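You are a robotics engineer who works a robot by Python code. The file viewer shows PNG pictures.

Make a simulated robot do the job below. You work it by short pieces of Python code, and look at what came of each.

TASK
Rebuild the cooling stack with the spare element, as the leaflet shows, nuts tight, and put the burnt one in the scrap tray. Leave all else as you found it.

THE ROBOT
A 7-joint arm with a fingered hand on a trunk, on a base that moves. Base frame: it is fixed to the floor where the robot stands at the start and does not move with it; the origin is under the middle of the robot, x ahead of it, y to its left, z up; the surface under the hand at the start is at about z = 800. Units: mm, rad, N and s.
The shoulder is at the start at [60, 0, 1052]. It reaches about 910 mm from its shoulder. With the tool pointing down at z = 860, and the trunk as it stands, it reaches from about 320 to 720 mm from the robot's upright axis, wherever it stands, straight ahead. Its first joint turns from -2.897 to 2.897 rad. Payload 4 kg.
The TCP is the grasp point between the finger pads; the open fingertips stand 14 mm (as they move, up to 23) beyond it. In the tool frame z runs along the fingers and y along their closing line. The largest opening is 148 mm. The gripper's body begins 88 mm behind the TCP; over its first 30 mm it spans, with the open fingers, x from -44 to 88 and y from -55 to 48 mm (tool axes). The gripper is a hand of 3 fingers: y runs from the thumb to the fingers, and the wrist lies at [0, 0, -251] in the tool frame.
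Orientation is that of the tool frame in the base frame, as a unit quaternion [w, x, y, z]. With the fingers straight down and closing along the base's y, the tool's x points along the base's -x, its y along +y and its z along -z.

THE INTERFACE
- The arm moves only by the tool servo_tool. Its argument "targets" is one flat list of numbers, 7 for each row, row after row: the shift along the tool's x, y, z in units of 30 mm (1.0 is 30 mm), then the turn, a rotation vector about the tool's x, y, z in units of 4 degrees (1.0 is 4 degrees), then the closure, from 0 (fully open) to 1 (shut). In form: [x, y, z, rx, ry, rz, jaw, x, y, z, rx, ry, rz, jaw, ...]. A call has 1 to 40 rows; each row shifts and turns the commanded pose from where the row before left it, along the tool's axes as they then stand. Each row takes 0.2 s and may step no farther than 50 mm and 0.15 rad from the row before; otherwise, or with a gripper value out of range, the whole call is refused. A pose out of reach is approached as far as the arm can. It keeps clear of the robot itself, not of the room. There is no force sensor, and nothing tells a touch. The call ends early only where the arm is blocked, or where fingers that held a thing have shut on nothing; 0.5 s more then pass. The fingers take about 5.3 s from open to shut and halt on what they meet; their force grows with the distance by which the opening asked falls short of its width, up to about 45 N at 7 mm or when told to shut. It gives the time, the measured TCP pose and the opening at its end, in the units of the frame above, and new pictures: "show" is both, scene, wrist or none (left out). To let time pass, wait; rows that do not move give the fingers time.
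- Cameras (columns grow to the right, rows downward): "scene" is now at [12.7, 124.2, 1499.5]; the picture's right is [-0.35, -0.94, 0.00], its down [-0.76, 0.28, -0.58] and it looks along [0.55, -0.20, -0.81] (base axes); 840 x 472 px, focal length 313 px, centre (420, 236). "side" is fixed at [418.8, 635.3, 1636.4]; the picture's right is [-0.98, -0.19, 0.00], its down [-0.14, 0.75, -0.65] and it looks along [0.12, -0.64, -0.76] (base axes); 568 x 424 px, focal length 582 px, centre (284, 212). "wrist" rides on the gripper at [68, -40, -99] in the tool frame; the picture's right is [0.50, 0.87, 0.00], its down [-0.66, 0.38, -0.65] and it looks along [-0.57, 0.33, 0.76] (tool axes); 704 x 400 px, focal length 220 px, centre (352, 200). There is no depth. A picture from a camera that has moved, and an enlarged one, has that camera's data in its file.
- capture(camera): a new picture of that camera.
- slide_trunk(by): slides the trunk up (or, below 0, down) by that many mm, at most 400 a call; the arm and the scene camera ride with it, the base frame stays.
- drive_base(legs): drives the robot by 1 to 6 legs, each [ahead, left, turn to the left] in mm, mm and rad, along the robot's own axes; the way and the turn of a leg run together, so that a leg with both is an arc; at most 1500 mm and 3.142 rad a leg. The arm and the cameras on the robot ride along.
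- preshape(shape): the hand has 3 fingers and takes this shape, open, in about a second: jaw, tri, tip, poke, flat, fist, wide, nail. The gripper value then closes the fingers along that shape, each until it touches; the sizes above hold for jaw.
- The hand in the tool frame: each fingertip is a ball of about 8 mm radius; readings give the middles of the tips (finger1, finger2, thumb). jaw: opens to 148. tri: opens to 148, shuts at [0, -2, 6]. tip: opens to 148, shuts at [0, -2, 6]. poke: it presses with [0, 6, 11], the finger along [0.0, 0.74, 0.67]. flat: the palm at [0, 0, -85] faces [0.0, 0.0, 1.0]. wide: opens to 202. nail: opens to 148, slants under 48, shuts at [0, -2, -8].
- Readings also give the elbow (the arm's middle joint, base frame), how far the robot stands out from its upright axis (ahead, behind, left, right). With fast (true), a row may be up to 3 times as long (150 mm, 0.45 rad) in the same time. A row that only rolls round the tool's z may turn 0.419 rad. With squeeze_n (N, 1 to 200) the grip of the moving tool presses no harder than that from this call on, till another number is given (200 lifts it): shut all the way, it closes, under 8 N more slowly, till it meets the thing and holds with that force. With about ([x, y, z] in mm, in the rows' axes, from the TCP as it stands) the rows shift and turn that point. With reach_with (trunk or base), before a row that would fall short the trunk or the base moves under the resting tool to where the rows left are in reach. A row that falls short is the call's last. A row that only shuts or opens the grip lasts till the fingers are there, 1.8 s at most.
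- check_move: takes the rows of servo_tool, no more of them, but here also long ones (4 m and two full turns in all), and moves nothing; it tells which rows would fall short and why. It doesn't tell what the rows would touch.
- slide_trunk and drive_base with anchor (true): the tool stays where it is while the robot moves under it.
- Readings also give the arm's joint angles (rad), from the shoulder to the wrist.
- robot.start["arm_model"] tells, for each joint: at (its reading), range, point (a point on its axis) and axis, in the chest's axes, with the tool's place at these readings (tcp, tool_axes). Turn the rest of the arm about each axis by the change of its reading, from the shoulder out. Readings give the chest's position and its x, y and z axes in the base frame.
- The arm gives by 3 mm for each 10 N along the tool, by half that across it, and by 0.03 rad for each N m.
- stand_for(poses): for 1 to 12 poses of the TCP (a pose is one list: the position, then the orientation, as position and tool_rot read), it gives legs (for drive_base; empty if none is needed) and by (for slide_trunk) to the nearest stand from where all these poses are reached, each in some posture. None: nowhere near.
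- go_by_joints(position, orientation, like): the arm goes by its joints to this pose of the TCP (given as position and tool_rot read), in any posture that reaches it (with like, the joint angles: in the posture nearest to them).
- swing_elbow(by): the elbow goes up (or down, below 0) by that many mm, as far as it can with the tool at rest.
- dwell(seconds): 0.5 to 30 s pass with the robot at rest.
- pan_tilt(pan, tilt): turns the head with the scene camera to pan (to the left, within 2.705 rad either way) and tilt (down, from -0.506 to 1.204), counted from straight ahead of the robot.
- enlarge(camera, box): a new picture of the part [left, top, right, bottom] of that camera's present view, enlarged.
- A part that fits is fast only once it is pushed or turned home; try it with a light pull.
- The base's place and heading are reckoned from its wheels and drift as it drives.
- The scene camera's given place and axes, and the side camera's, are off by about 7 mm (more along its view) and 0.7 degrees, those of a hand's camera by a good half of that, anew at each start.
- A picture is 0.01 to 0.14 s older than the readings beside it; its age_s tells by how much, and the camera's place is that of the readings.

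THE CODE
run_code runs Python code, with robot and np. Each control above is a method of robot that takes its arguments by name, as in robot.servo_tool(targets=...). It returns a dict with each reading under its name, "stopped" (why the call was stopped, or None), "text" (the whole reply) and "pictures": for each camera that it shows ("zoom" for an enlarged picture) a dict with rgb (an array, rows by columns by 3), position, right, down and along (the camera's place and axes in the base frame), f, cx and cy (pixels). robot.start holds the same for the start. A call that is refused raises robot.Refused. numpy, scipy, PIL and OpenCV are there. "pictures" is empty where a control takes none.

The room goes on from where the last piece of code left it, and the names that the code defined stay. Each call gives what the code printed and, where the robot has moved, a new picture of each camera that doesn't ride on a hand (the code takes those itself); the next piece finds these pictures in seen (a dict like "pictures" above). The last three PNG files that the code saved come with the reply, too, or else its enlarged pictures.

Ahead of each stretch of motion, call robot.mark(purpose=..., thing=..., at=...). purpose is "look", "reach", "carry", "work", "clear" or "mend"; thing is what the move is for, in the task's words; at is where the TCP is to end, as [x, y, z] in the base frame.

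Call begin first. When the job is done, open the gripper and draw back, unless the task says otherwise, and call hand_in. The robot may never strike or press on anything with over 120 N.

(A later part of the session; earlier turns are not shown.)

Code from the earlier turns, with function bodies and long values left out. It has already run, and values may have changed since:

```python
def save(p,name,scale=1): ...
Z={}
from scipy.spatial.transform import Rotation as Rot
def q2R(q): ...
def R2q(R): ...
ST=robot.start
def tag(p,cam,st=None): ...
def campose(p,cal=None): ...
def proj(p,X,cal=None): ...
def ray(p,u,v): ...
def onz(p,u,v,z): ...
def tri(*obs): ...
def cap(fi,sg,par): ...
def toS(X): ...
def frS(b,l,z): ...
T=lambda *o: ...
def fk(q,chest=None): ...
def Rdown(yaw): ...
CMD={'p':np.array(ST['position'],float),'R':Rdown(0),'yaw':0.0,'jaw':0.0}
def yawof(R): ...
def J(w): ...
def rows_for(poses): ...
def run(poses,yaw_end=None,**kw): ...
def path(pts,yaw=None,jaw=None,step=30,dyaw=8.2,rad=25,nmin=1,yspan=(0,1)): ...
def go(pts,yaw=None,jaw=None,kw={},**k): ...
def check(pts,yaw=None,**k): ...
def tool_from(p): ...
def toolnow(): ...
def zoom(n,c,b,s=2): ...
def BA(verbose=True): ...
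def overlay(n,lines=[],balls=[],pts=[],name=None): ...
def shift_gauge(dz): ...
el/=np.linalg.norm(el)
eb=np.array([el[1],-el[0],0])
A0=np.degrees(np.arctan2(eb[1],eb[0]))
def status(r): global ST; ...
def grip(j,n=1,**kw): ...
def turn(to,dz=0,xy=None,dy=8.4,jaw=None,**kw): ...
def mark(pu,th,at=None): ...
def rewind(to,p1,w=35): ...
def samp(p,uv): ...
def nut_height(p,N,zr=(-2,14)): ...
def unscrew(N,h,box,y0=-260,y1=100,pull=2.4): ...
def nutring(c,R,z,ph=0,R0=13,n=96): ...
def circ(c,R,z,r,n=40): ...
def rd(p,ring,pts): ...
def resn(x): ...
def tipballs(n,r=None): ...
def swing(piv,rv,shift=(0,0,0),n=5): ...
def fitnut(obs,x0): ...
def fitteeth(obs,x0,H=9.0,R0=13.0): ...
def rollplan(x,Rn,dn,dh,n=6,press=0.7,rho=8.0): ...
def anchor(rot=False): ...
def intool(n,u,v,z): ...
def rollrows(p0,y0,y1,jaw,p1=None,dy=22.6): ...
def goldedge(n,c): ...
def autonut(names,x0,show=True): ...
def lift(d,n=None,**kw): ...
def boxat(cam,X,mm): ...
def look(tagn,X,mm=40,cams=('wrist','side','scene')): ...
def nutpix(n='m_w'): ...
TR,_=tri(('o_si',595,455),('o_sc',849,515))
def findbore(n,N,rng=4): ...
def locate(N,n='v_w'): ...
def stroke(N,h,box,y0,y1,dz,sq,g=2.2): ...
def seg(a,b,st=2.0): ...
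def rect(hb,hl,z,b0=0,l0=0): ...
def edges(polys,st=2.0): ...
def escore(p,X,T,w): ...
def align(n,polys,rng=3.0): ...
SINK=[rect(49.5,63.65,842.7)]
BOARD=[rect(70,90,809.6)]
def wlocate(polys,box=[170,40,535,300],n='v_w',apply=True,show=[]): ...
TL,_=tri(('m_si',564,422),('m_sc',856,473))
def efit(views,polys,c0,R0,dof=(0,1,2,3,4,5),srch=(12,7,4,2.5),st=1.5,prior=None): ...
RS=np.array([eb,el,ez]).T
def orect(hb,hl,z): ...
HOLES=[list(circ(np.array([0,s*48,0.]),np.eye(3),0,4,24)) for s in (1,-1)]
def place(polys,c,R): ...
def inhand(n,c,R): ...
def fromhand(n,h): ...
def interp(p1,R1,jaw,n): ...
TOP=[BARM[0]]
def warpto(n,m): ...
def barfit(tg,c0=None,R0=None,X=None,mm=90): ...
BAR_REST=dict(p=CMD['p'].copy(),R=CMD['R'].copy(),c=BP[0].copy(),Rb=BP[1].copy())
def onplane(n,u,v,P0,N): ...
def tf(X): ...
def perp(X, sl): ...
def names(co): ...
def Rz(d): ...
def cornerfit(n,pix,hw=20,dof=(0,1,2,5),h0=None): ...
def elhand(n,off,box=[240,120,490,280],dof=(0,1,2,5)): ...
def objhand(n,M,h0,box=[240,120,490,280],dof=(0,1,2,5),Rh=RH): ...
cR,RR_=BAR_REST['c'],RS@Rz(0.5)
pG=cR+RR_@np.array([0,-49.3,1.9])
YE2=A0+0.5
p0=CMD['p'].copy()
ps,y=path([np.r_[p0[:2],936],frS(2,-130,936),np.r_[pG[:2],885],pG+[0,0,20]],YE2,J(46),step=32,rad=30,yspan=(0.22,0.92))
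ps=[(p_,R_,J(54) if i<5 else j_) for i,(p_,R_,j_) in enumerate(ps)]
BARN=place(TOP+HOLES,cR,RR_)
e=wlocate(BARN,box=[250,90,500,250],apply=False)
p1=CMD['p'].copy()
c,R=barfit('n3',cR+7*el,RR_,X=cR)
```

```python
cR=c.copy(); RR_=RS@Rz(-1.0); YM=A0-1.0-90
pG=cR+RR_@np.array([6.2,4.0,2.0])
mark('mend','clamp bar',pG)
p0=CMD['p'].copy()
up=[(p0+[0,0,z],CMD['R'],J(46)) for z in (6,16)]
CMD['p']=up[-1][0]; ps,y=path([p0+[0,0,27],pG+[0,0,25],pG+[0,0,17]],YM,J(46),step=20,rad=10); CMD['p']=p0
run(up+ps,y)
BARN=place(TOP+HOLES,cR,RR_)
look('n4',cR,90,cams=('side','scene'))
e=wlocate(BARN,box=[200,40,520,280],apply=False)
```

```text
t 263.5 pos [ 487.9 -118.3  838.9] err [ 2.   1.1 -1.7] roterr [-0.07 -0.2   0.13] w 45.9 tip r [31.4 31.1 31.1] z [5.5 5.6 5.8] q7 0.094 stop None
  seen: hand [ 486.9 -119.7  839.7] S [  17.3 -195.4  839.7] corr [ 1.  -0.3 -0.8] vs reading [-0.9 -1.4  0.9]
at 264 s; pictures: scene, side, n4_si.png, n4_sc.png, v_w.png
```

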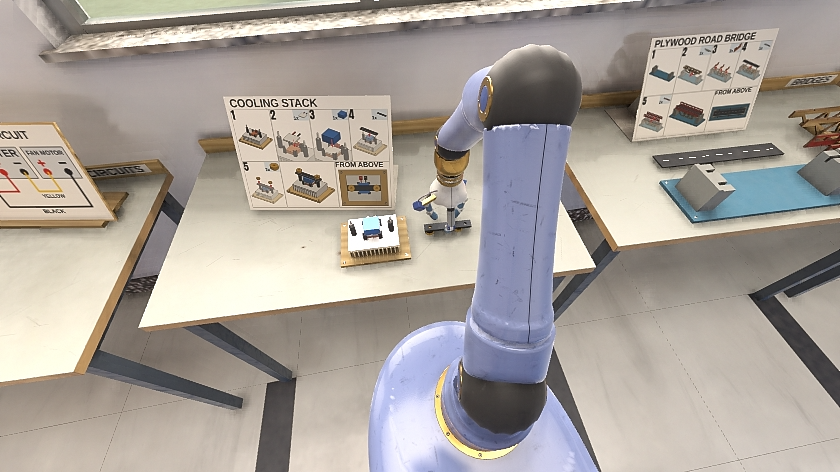

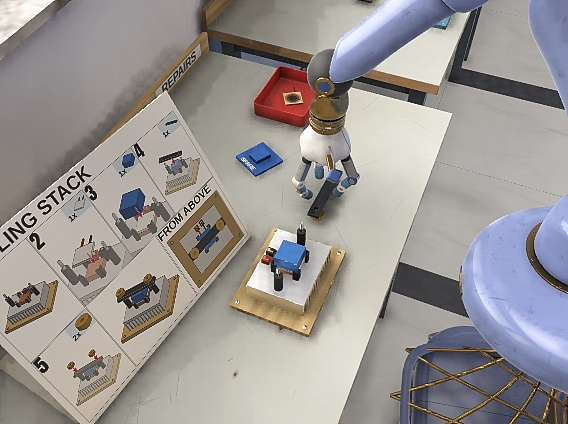

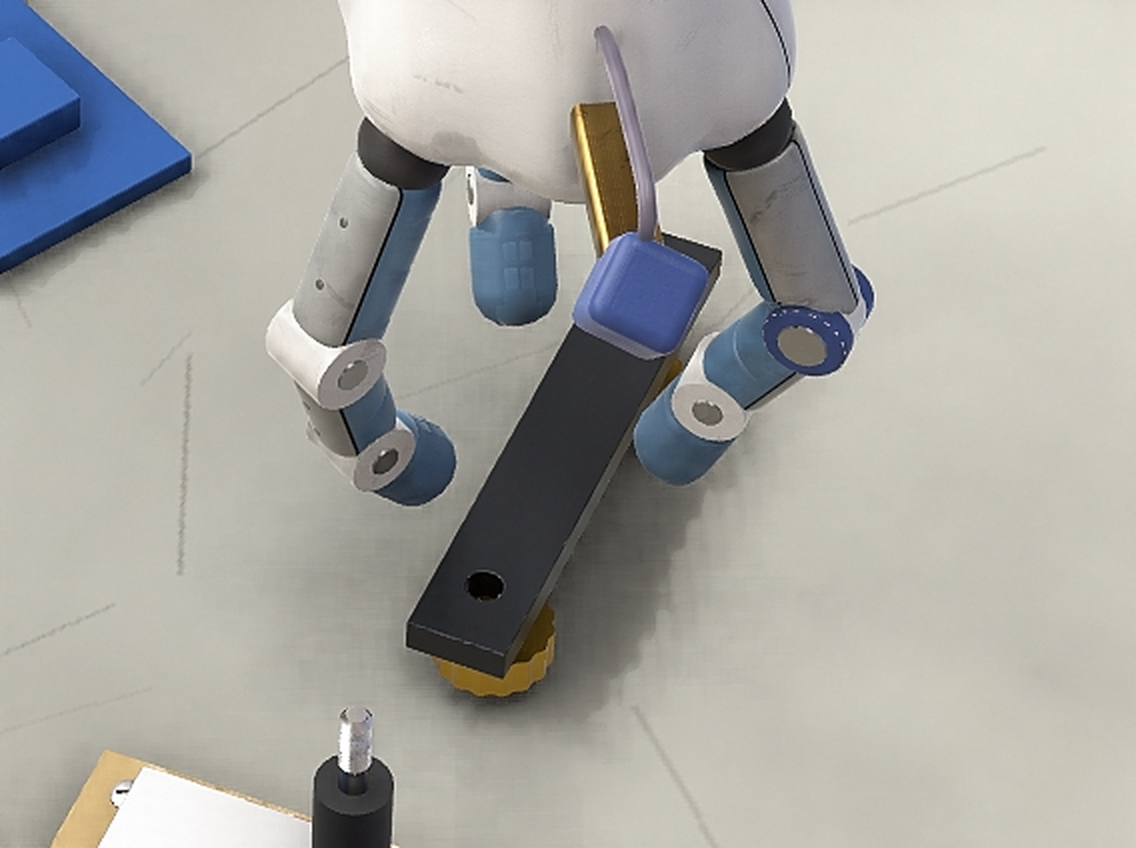

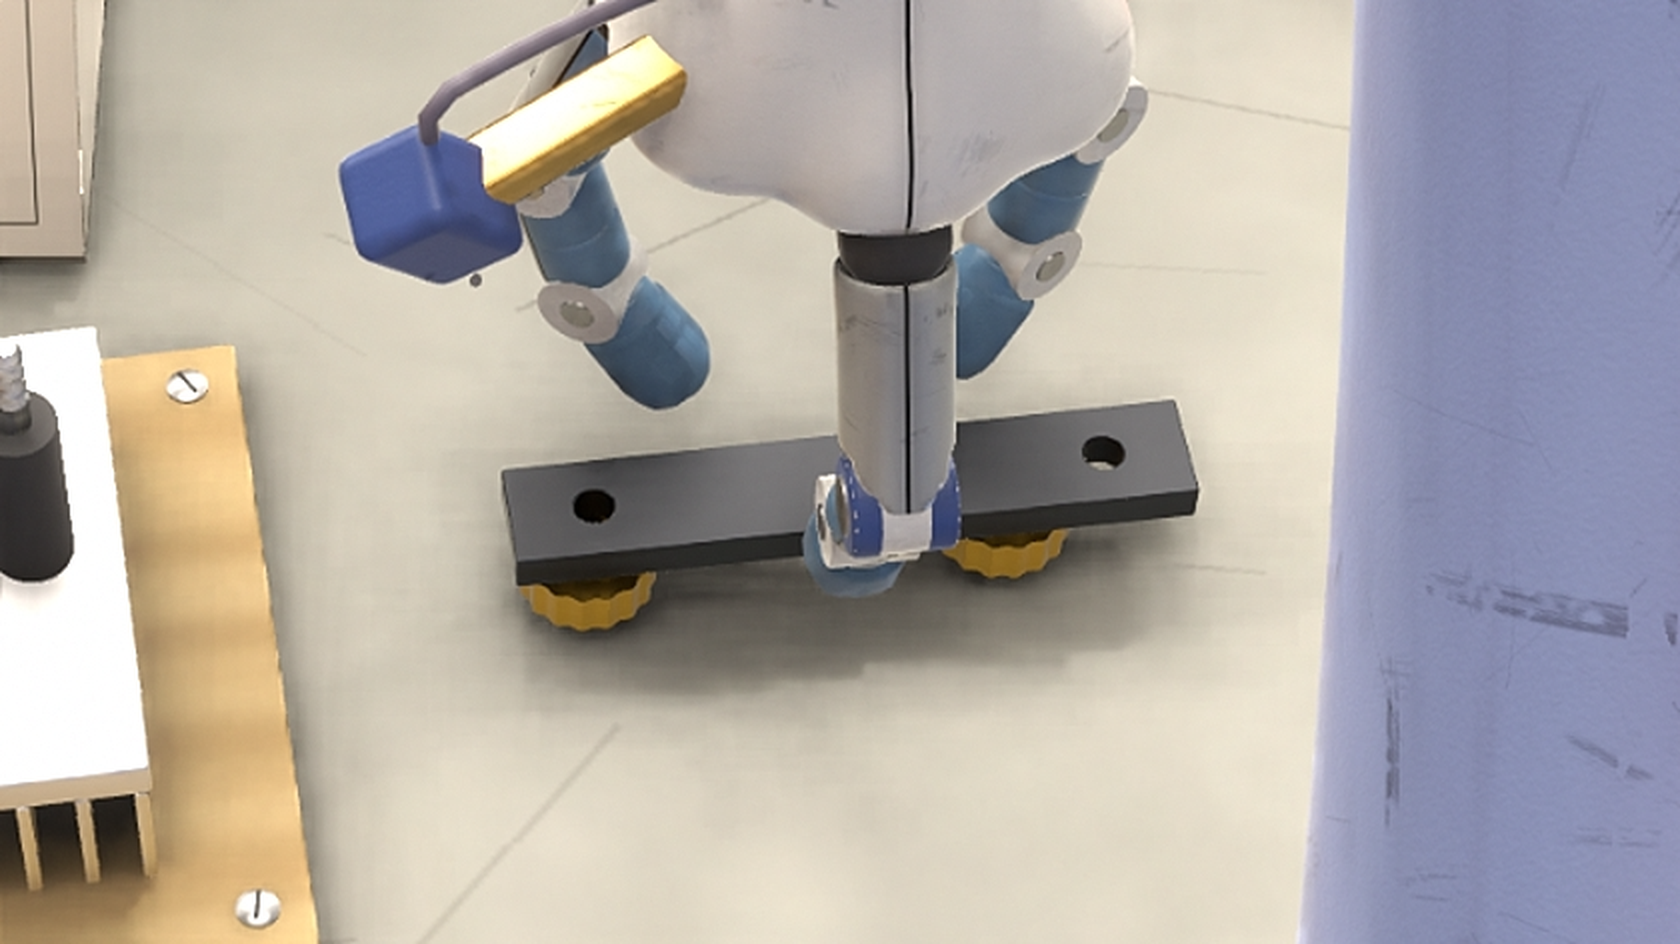

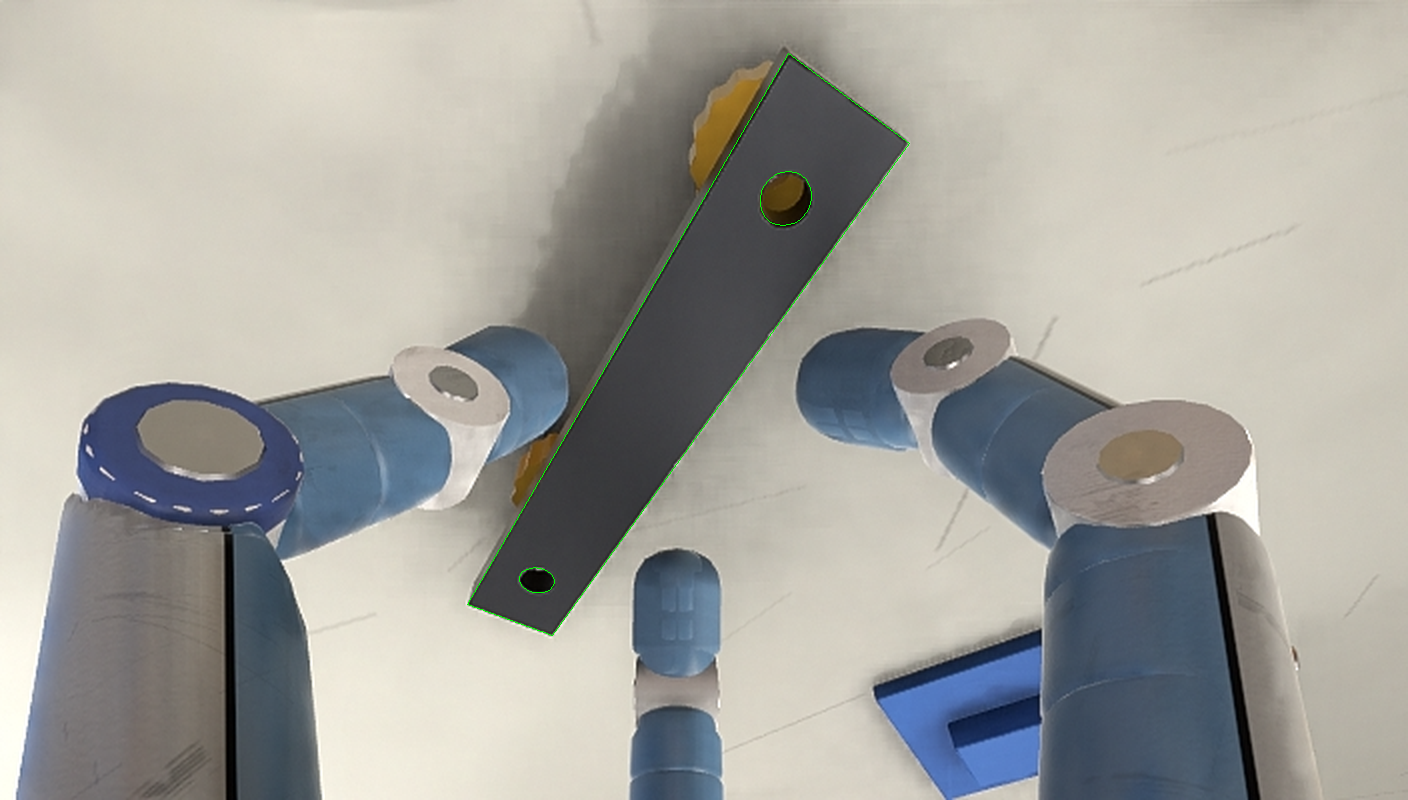

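```python
CMD['p']=CMD['p']+e
go([pG],step=9)
e=wlocate(BARN,box=[200,40,520,280],apply=False)
grip(J(14),1,squeeze_n=8); print(ST['fingertips'])
BW=[200,40,520,280]
hM=objhand('n5_w',TOP+HOLES,[-4,-6,2],box=BW)
t_=np.array(ST['fingertips'])
if 28<t_[:2,1].mean()-t_[2,1]<39:
    mark('carry','clamp bar',frS(-hM[0][1],-hM[0][0],894))
    p1=CMD['p'].copy(); run([(p1+[0,0,z],CMD['R'],CMD['jaw']) for z in (1,3,6,10)])
    c,R=barfit('n6',fromhand('n5_w',hM)[0]-Z['n5_w']['tcp']+p1+e+[0,0,10],RR_,X=cR)
    hM2=objhand('n6_w',TOP+HOLES,[-4,-6,2],box=BW)
```

```text
t 264.6 pos [ 486.2 -119.   824.6] err [0.3 0.4 1. ] roterr [-0.11 -0.31  0.36] w 45.9 tip r [31.4 31.1 31.1] z [5.5 5.6 5.8] q7 0.098 stop None
  seen: hand [ 485.7 -119.7  824.4] S [  16.  -195.7  824.4] corr [-0.2 -0.2  0.9] vs reading [-0.5 -0.6 -0.1]
t 265.9 pos [ 486.2 -118.8  824.4] err [0.3 0.6 0.8] roterr [-0.12 -0.3   0.38] w 22.9 tip r [13.6 13.5 23.1] z [4.3 2.9 7. ] q7 0.098 stop None
[[9.1, 10.1, 4.3], [-8.9, 10.1, 2.9], [0.3, -23.1, 7.0]]
  fit S [   8.8 -198.   823. ] base [ 478.1 -120.4  823. ] rot(b,l,z) [-0.  -0.3 -0.8] inl 237 / 274
  in hand [-3.4 -7.6  1.3] rot(b,l,z) [-0.   0.  -0.2]
t 267.1 pos [ 486.9 -118.4  834.3] err [1.  1.  0.7] roterr [-0.04 -0.3   0.4 ] w 22.9 tip r [13.3 13.5 23.1] z [3.  2.9 7. ] q7 0.091 stop None
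  fit S [   8.1 -200.   831.4] base [ 477.  -122.1  831.4] rot(b,l,z) [ 1.1 -3.7 -1. ] inl 417 / 491
  in cmd hand [-4.8 -8.   2.2] [ 3.8 -2.1 90. ] end [-68.4  -8.    3.4] fing [-41.8  -8.    2.9]
  fit S [   9.5 -197.7  831.5] base [ 478.8 -120.3  831.5] rot(b,l,z) [ 0.  -0.3 -1. ] inl 183 / 227
  in hand [-3.7 -7.5  2.8] rot(b,l,z) [-0.  -0.  -0.4]
at 267 s; pictures: scene, side, n6_si.png, n6_sc.png, n6_w.png
```

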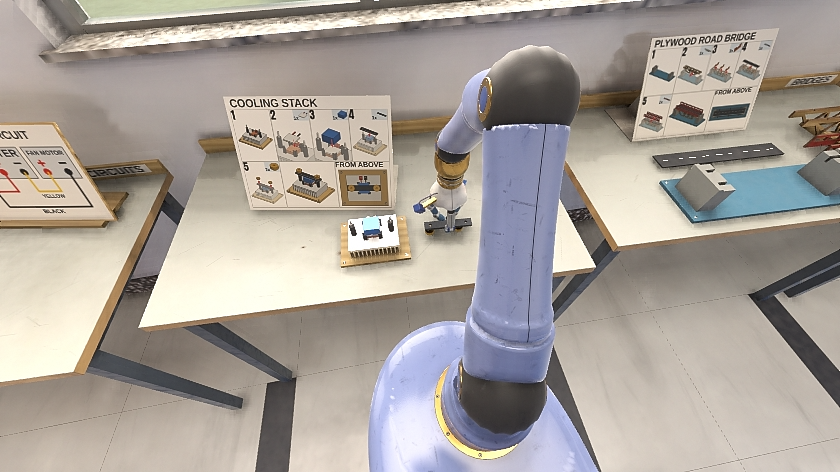

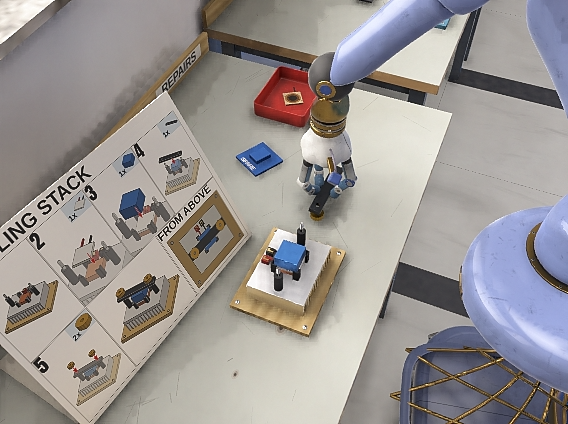

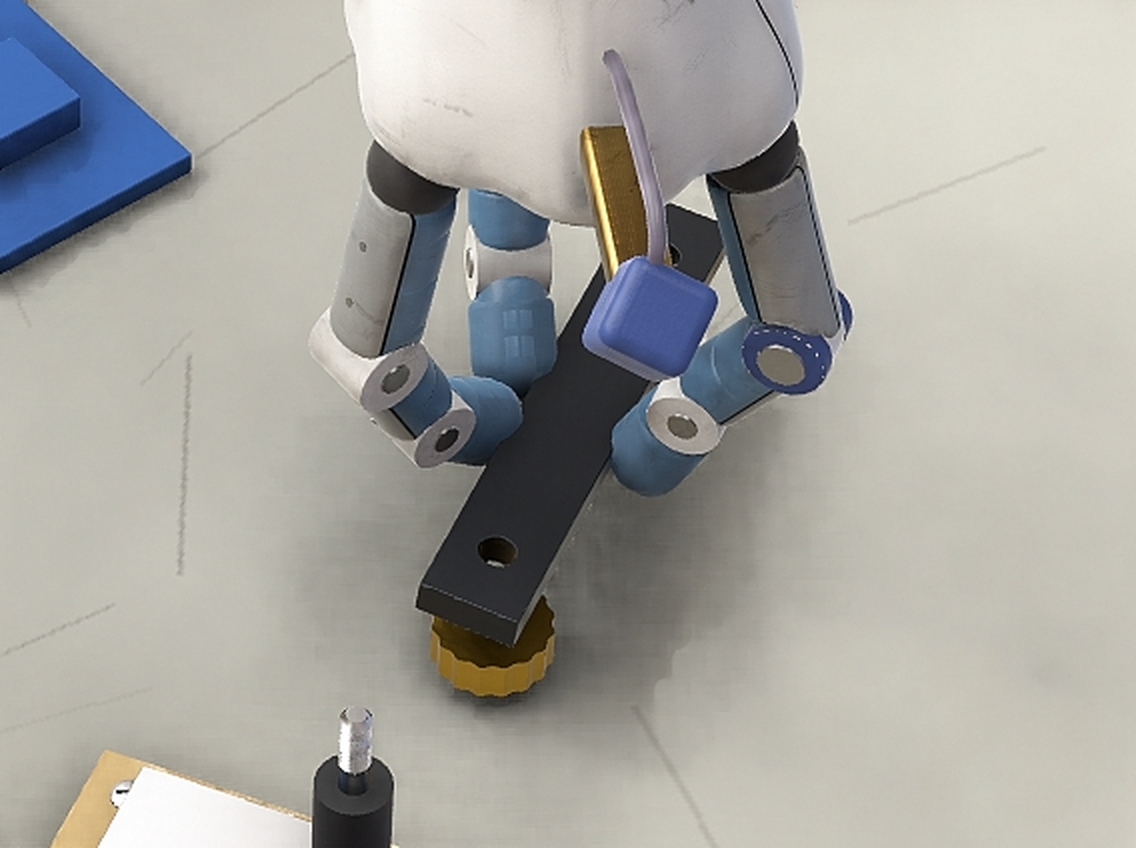

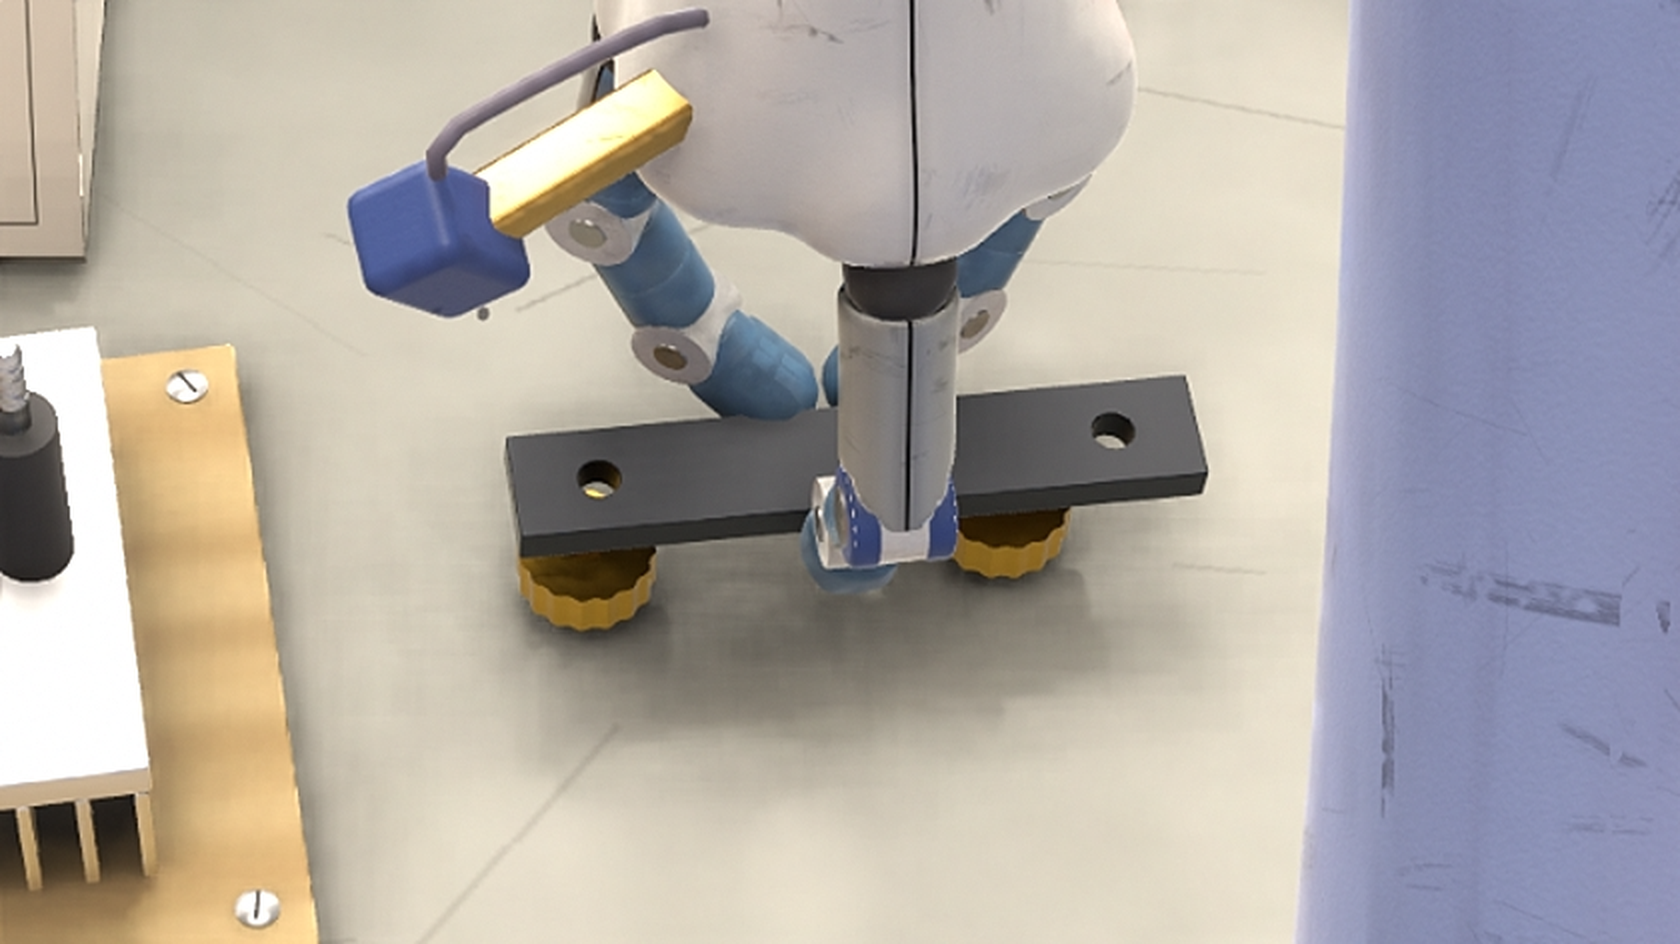

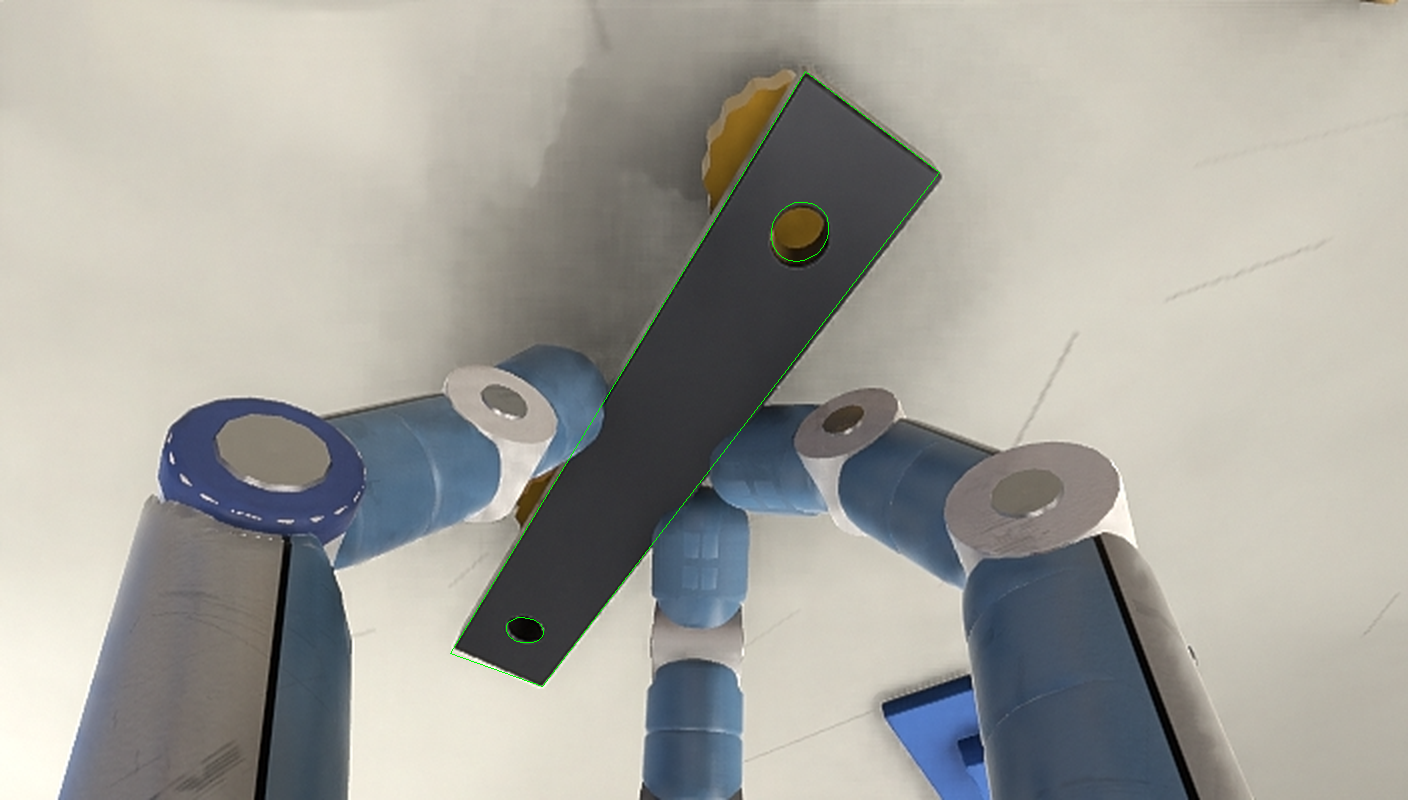

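```python
def boxedges(cam,c_,R_,hb=11,hl=63.6,t=8):  # bottom and upright edges that this camera sees as outline
    o=R_.T@(campose(Z[cam])[0]-c_); out=[]
    if abs(o[0])>hb+3: s_=np.sign(o[0]); out.append([np.array([s_*hb,-hl,-t]),np.array([s_*hb,hl,-t])])
    if abs(o[1])>hl+3: s_=np.sign(o[1]); out.append([np.array([-hb,s_*hl,-t]),np.array([hb,s_*hl,-t])])
    return out
def barfit3(tg,c_,R_):
    V=[(tg+s_,TOP+HOLES+boxedges(tg+s_,c_,R_)) for s_ in ('_si','_sc')]
    return efit(V,None,c_,R_)
print('on nuts'); barfit3('n4',cR,RR_)
print('held'); c,R=barfit3('n6',c,R)
cw,Rw=efit(['n6_w'],TOP+HOLES,c+Z['n6_w']['tcp']-CMD['p']-[0,0,0.7],R); print(inhand('n6_w',cw,Rw)[0]); overlay('n6_w',lines=place(TOP+HOLES,cw,Rw))
zoom('n7_w','wrist',[300,150,420,218]); zoom('n7_si','side',boxat('side',c+[0,0,0],30))
print(ST['fingertips'])
```

```text
on nuts
  fit S [  10.  -199.5  821.3] base [ 479.  -122.1  821.3] rot(b,l,z) [-0.2  1.2 -1.1] inl 531 / 657
held
  fit S [   8.1 -200.   831.4] base [ 477.  -122.1  831.4] rot(b,l,z) [ 1. -4. -1.] inl 521 / 629
  fit S [   9.1 -197.5  833.2] base [ 478.5 -120.   833.2] rot(b,l,z) [ 2.2 -1.1 -0.6] inl 242 / 276
[-3.479 -7.817  1.009]
[[8.2, 10.5, 3.0], [-8.9, 10.1, 2.9], [0.3, -23.1, 7.0]]
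at 267 s; pictures: n6_w.png, n7_w.png, n7_si.png
```

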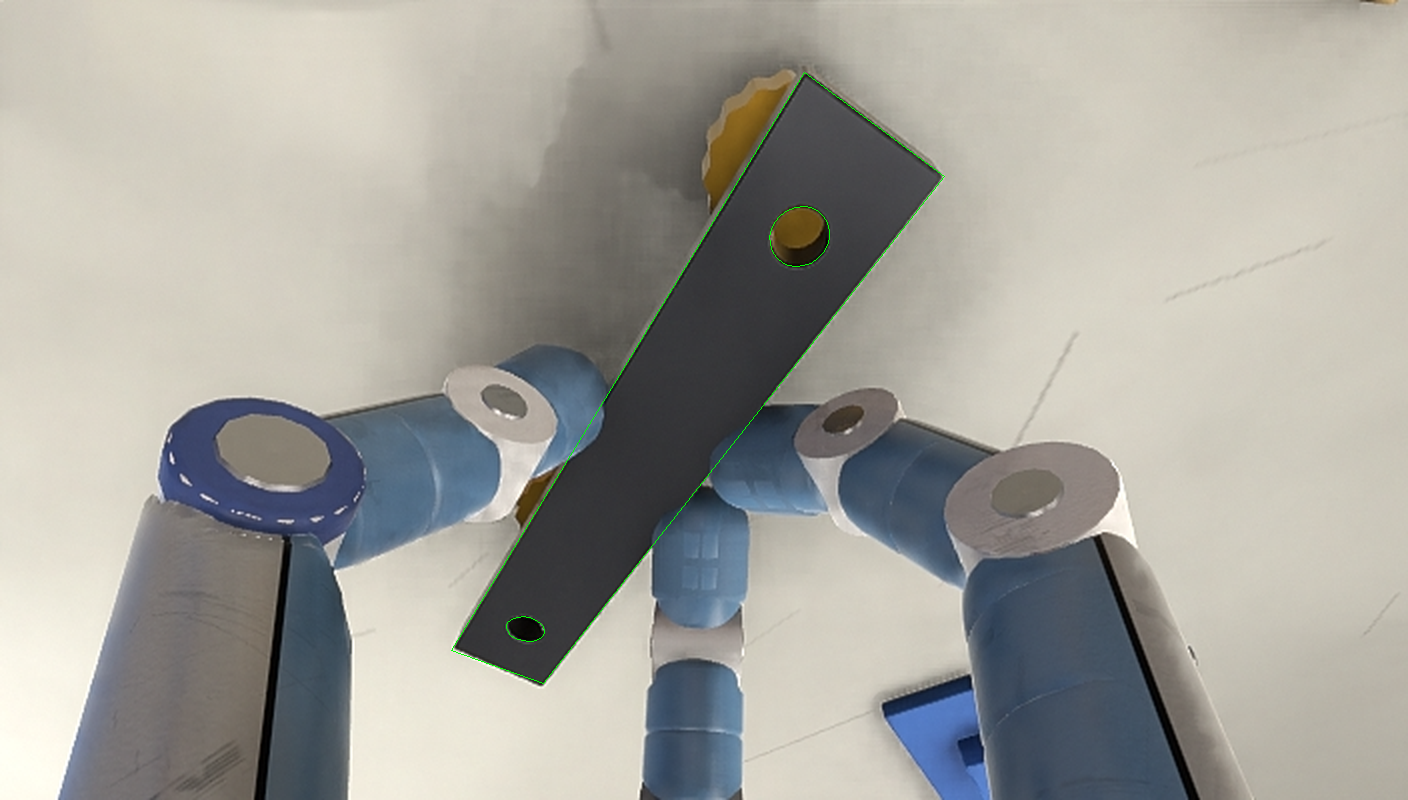

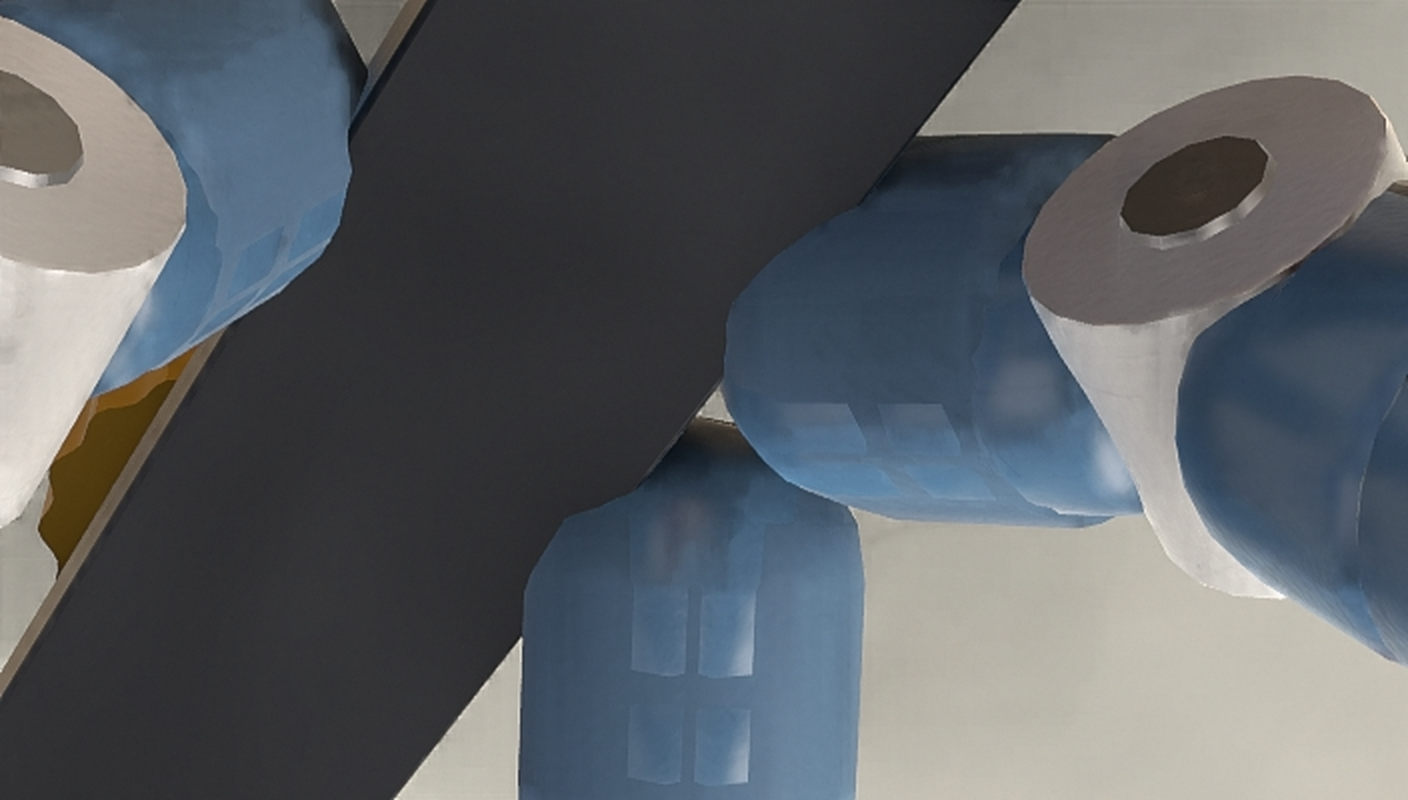

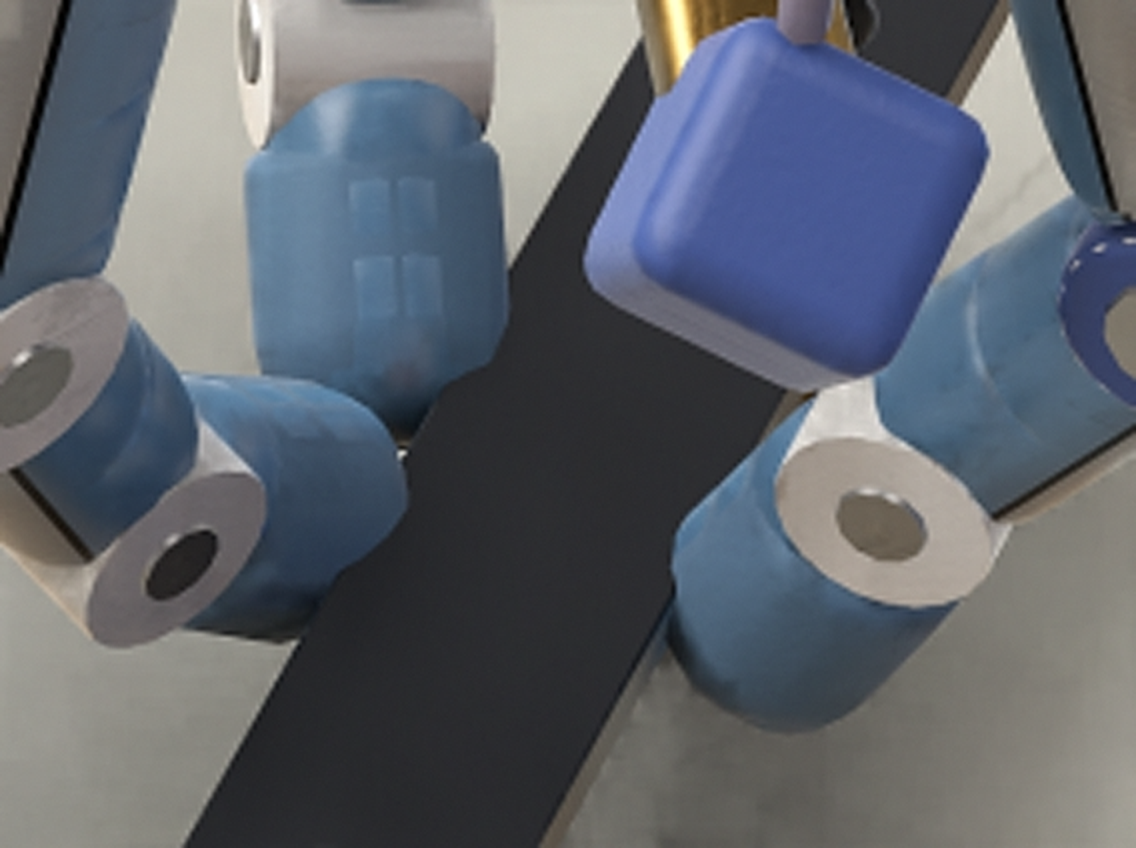

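```python
Rbar=RS@Rot.from_rotvec(np.radians([1.2,-5.0,-1.0])).as_matrix()
hp=CMD['R'].T@(c-CMD['p']); hR=CMD['R'].T@Rbar
R1=RS@hR.T; pe=frS(0,0,914)-R1@hp
p0=CMD['p'].copy(); w_=Rot.from_matrix(R1@CMD['R'].T).as_rotvec(); R0=CMD['R'].copy()
run([(p0+[0,0,z],Rot.from_rotvec(w_*t).as_matrix()@R0,CMD['jaw']) for z,t in ((3,.08),(8,.16),(14,.24))])
zoom('n8_w','wrist',[300,150,420,218])
dm=lambda n:(Z[n]['rgb'].astype(float).max(-1)<70)
ch=(dm('n8_w')^dm('n7_w')).mean(); print('changed share',ch)
if ch<0.04:
    ps,_=path([np.r_[p0[:2],932],np.r_[pe[:2],932],pe],step=22,rad=26)
    # the bar's left end must be above the studs before it gets there
    print(min((q_[0][2] for q_ in ps if toS(q_[0])[1]+60>-62 and toS(q_[0])[1]<-8)))
    Rs=interp(pe,R1,1,len(ps)-4); Rs+= [Rs[-1]]*4
    run([(q_[0],r_[1],CMD['jaw']) for q_,r_ in zip(ps,Rs)])
    zoom('o0_si','side',boxat('side',frS(0,0,900),80)); zoom('o0_sc','scene',boxat('scene',frS(0,0,900),60))
    c,R=barfit3('o0',frS(0,0,914),RS)
    e=wlocate(SINK+BOARD,box=BW,apply=False,show=place(TOP+HOLES,c,R))
    print('holes at bottom',toS(c+R@[0,48,-8]),toS(c+R@[0,-48,-8]))
```

```text
t 268.1 pos [ 486.  -119.9  847.5] err [ 0.1 -0.4 -0. ] roterr [-0.1 -0.3  0.3] w 22.9 tip r [13.3 13.5 23.1] z [3.  2.9 7. ] q7 0.089 stop None
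changed share 0.006871448863636363
932.0
t 272.1 pos [521.4  78.5 916. ] err [-0.5  0.9  0.7] roterr [ 0.12 -0.57  0.24] w 22.9 tip r [13.3 13.5 23.1] z [3.  2.9 7. ] q7 0.49 stop None
  fit S [  0.5   1.  914.1] base [513.6  75.6 914.1] rot(b,l,z) [ 0.3  0.3 -0.3] inl 484 / 614
  seen: hand [521.6  78.  916.1] S [  7.8   5.  916.1] corr [-0.3  0.3  0.8] vs reading [ 0.2 -0.5  0.1]
holes at bottom [  0.7  49.  906.4] [  0.2 -47.  905.9]
at 272 s; pictures: scene, side, o0_si.png, o0_sc.png, v_w.png
```

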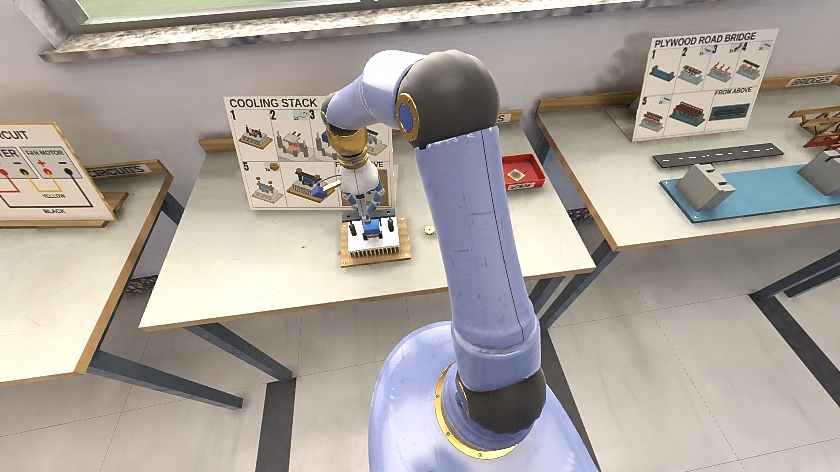

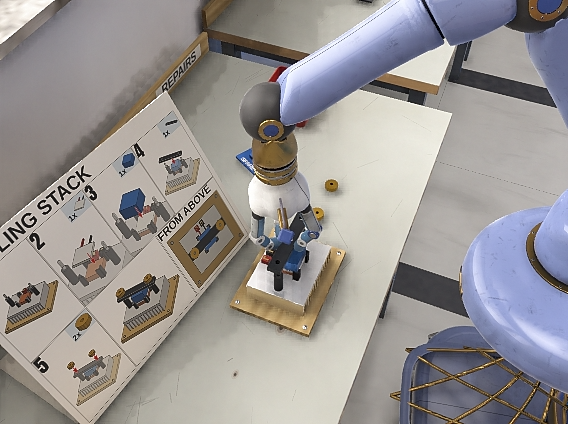

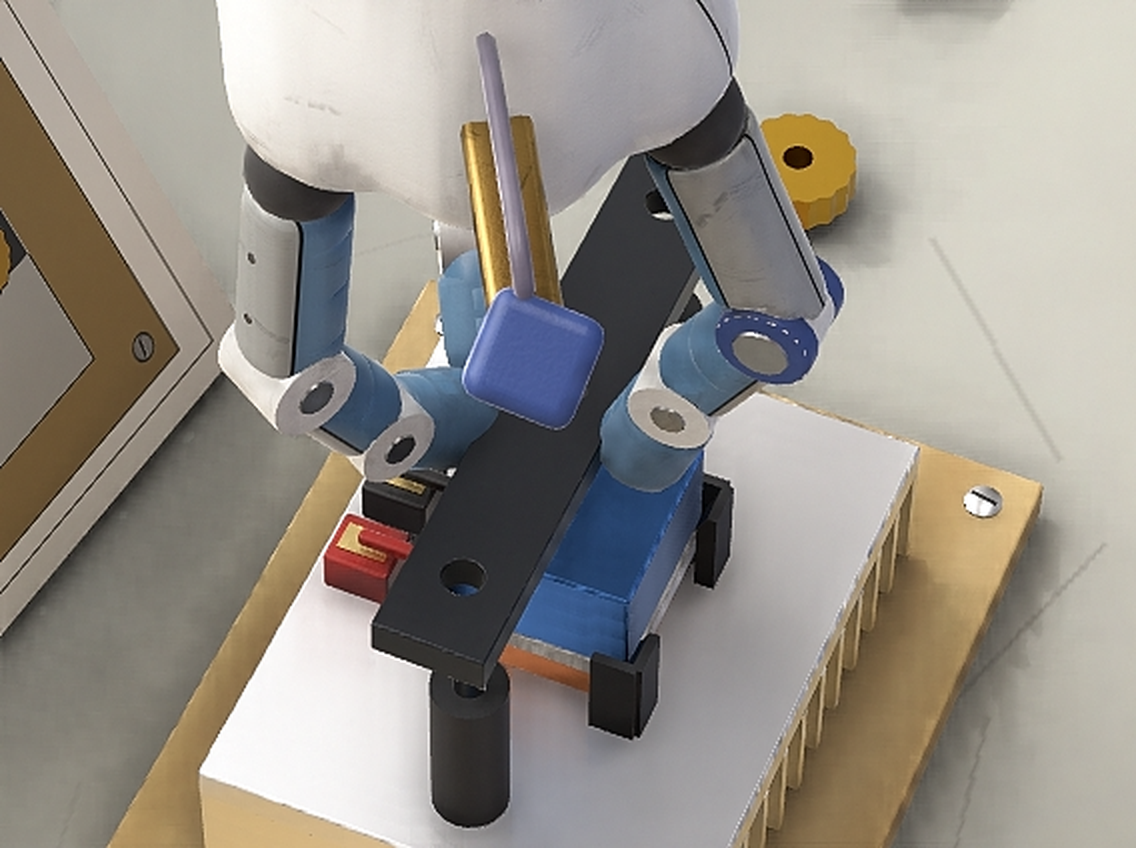

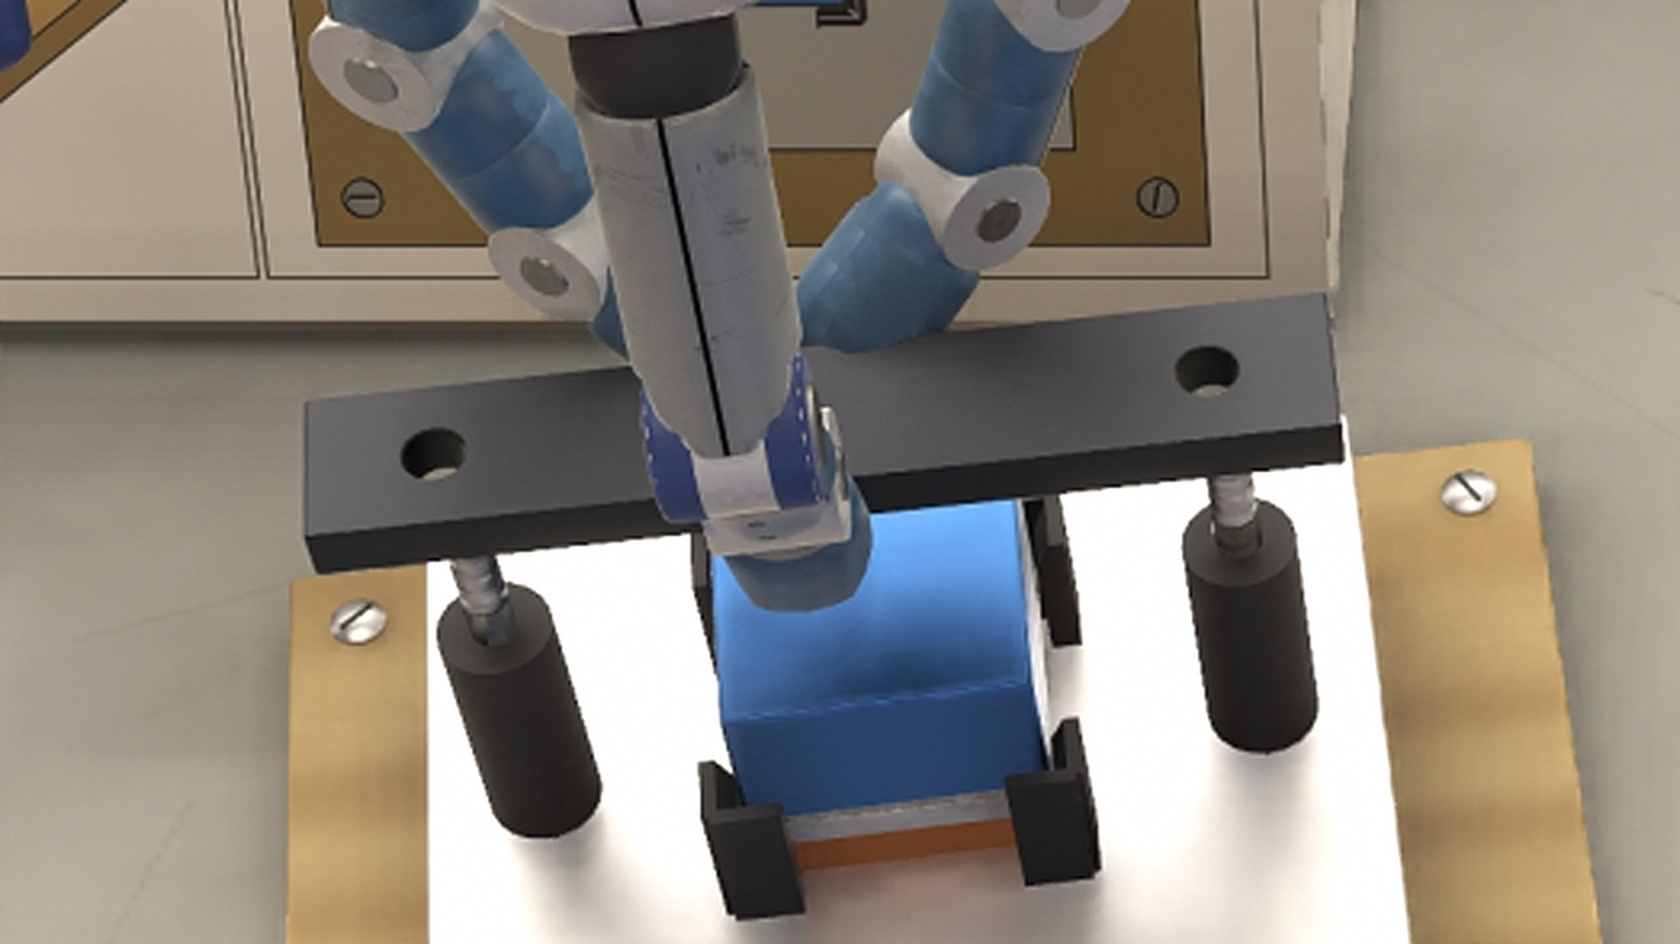

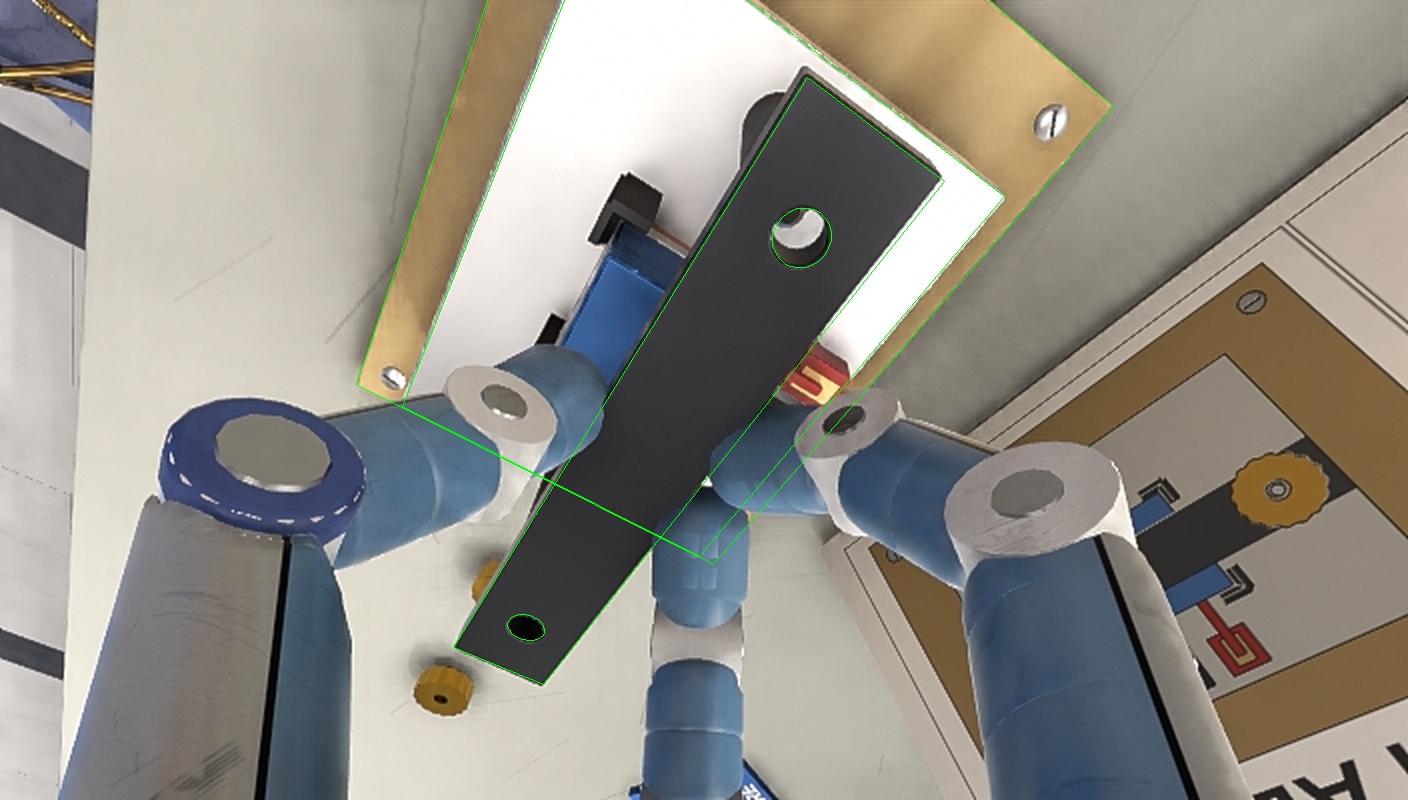

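```python
p0=CMD['p'].copy(); sh=-0.3*eb-0.85*el; R1=Rz(0.25)@CMD['R']
run([(p0+sh*t-[0,0,dz],R1,CMD['jaw']) for t,dz in ((0.8,2),(1,4.5),(1,6.5),(1,8.5),(1,10))])
zoom('o1_si','side',boxat('side',frS(0,0,895),80)); zoom('o1_sc','scene',boxat('scene',frS(0,0,895),60))
c,R=barfit3('o1',c+CMD['p']-p0,R)
e=wlocate(SINK+BOARD,box=BW,apply=False,show=[])
print('holes at bottom',toS(c+R@[0,48,-8]),toS(c+R@[0,-48,-8]))
```

```text
t 273.3 pos [520.8  79.1 906.1] err [-0.7  2.2  0.8] roterr [ 0.23 -0.58 -0.05] w 22.9 tip r [13.3 13.5 23.1] z [3.  2.9 7. ] q7 0.492 stop None
  fit S [  0.1   0.4 904.8] base [513.1  75.2 904.8] rot(b,l,z) [ 0.3  0.3 -0.3] inl 456 / 595
  seen: hand [521.1  77.4 906.4] S [  7.4   4.4 906.4] corr [-0.4  0.5  1. ] vs reading [ 0.3 -1.7  0.3]
holes at bottom [  0.3  48.5 897.1] [ -0.3 -47.5 896.6]
at 273 s; pictures: scene, side, o1_si.png, o1_sc.png, v_w.png
```

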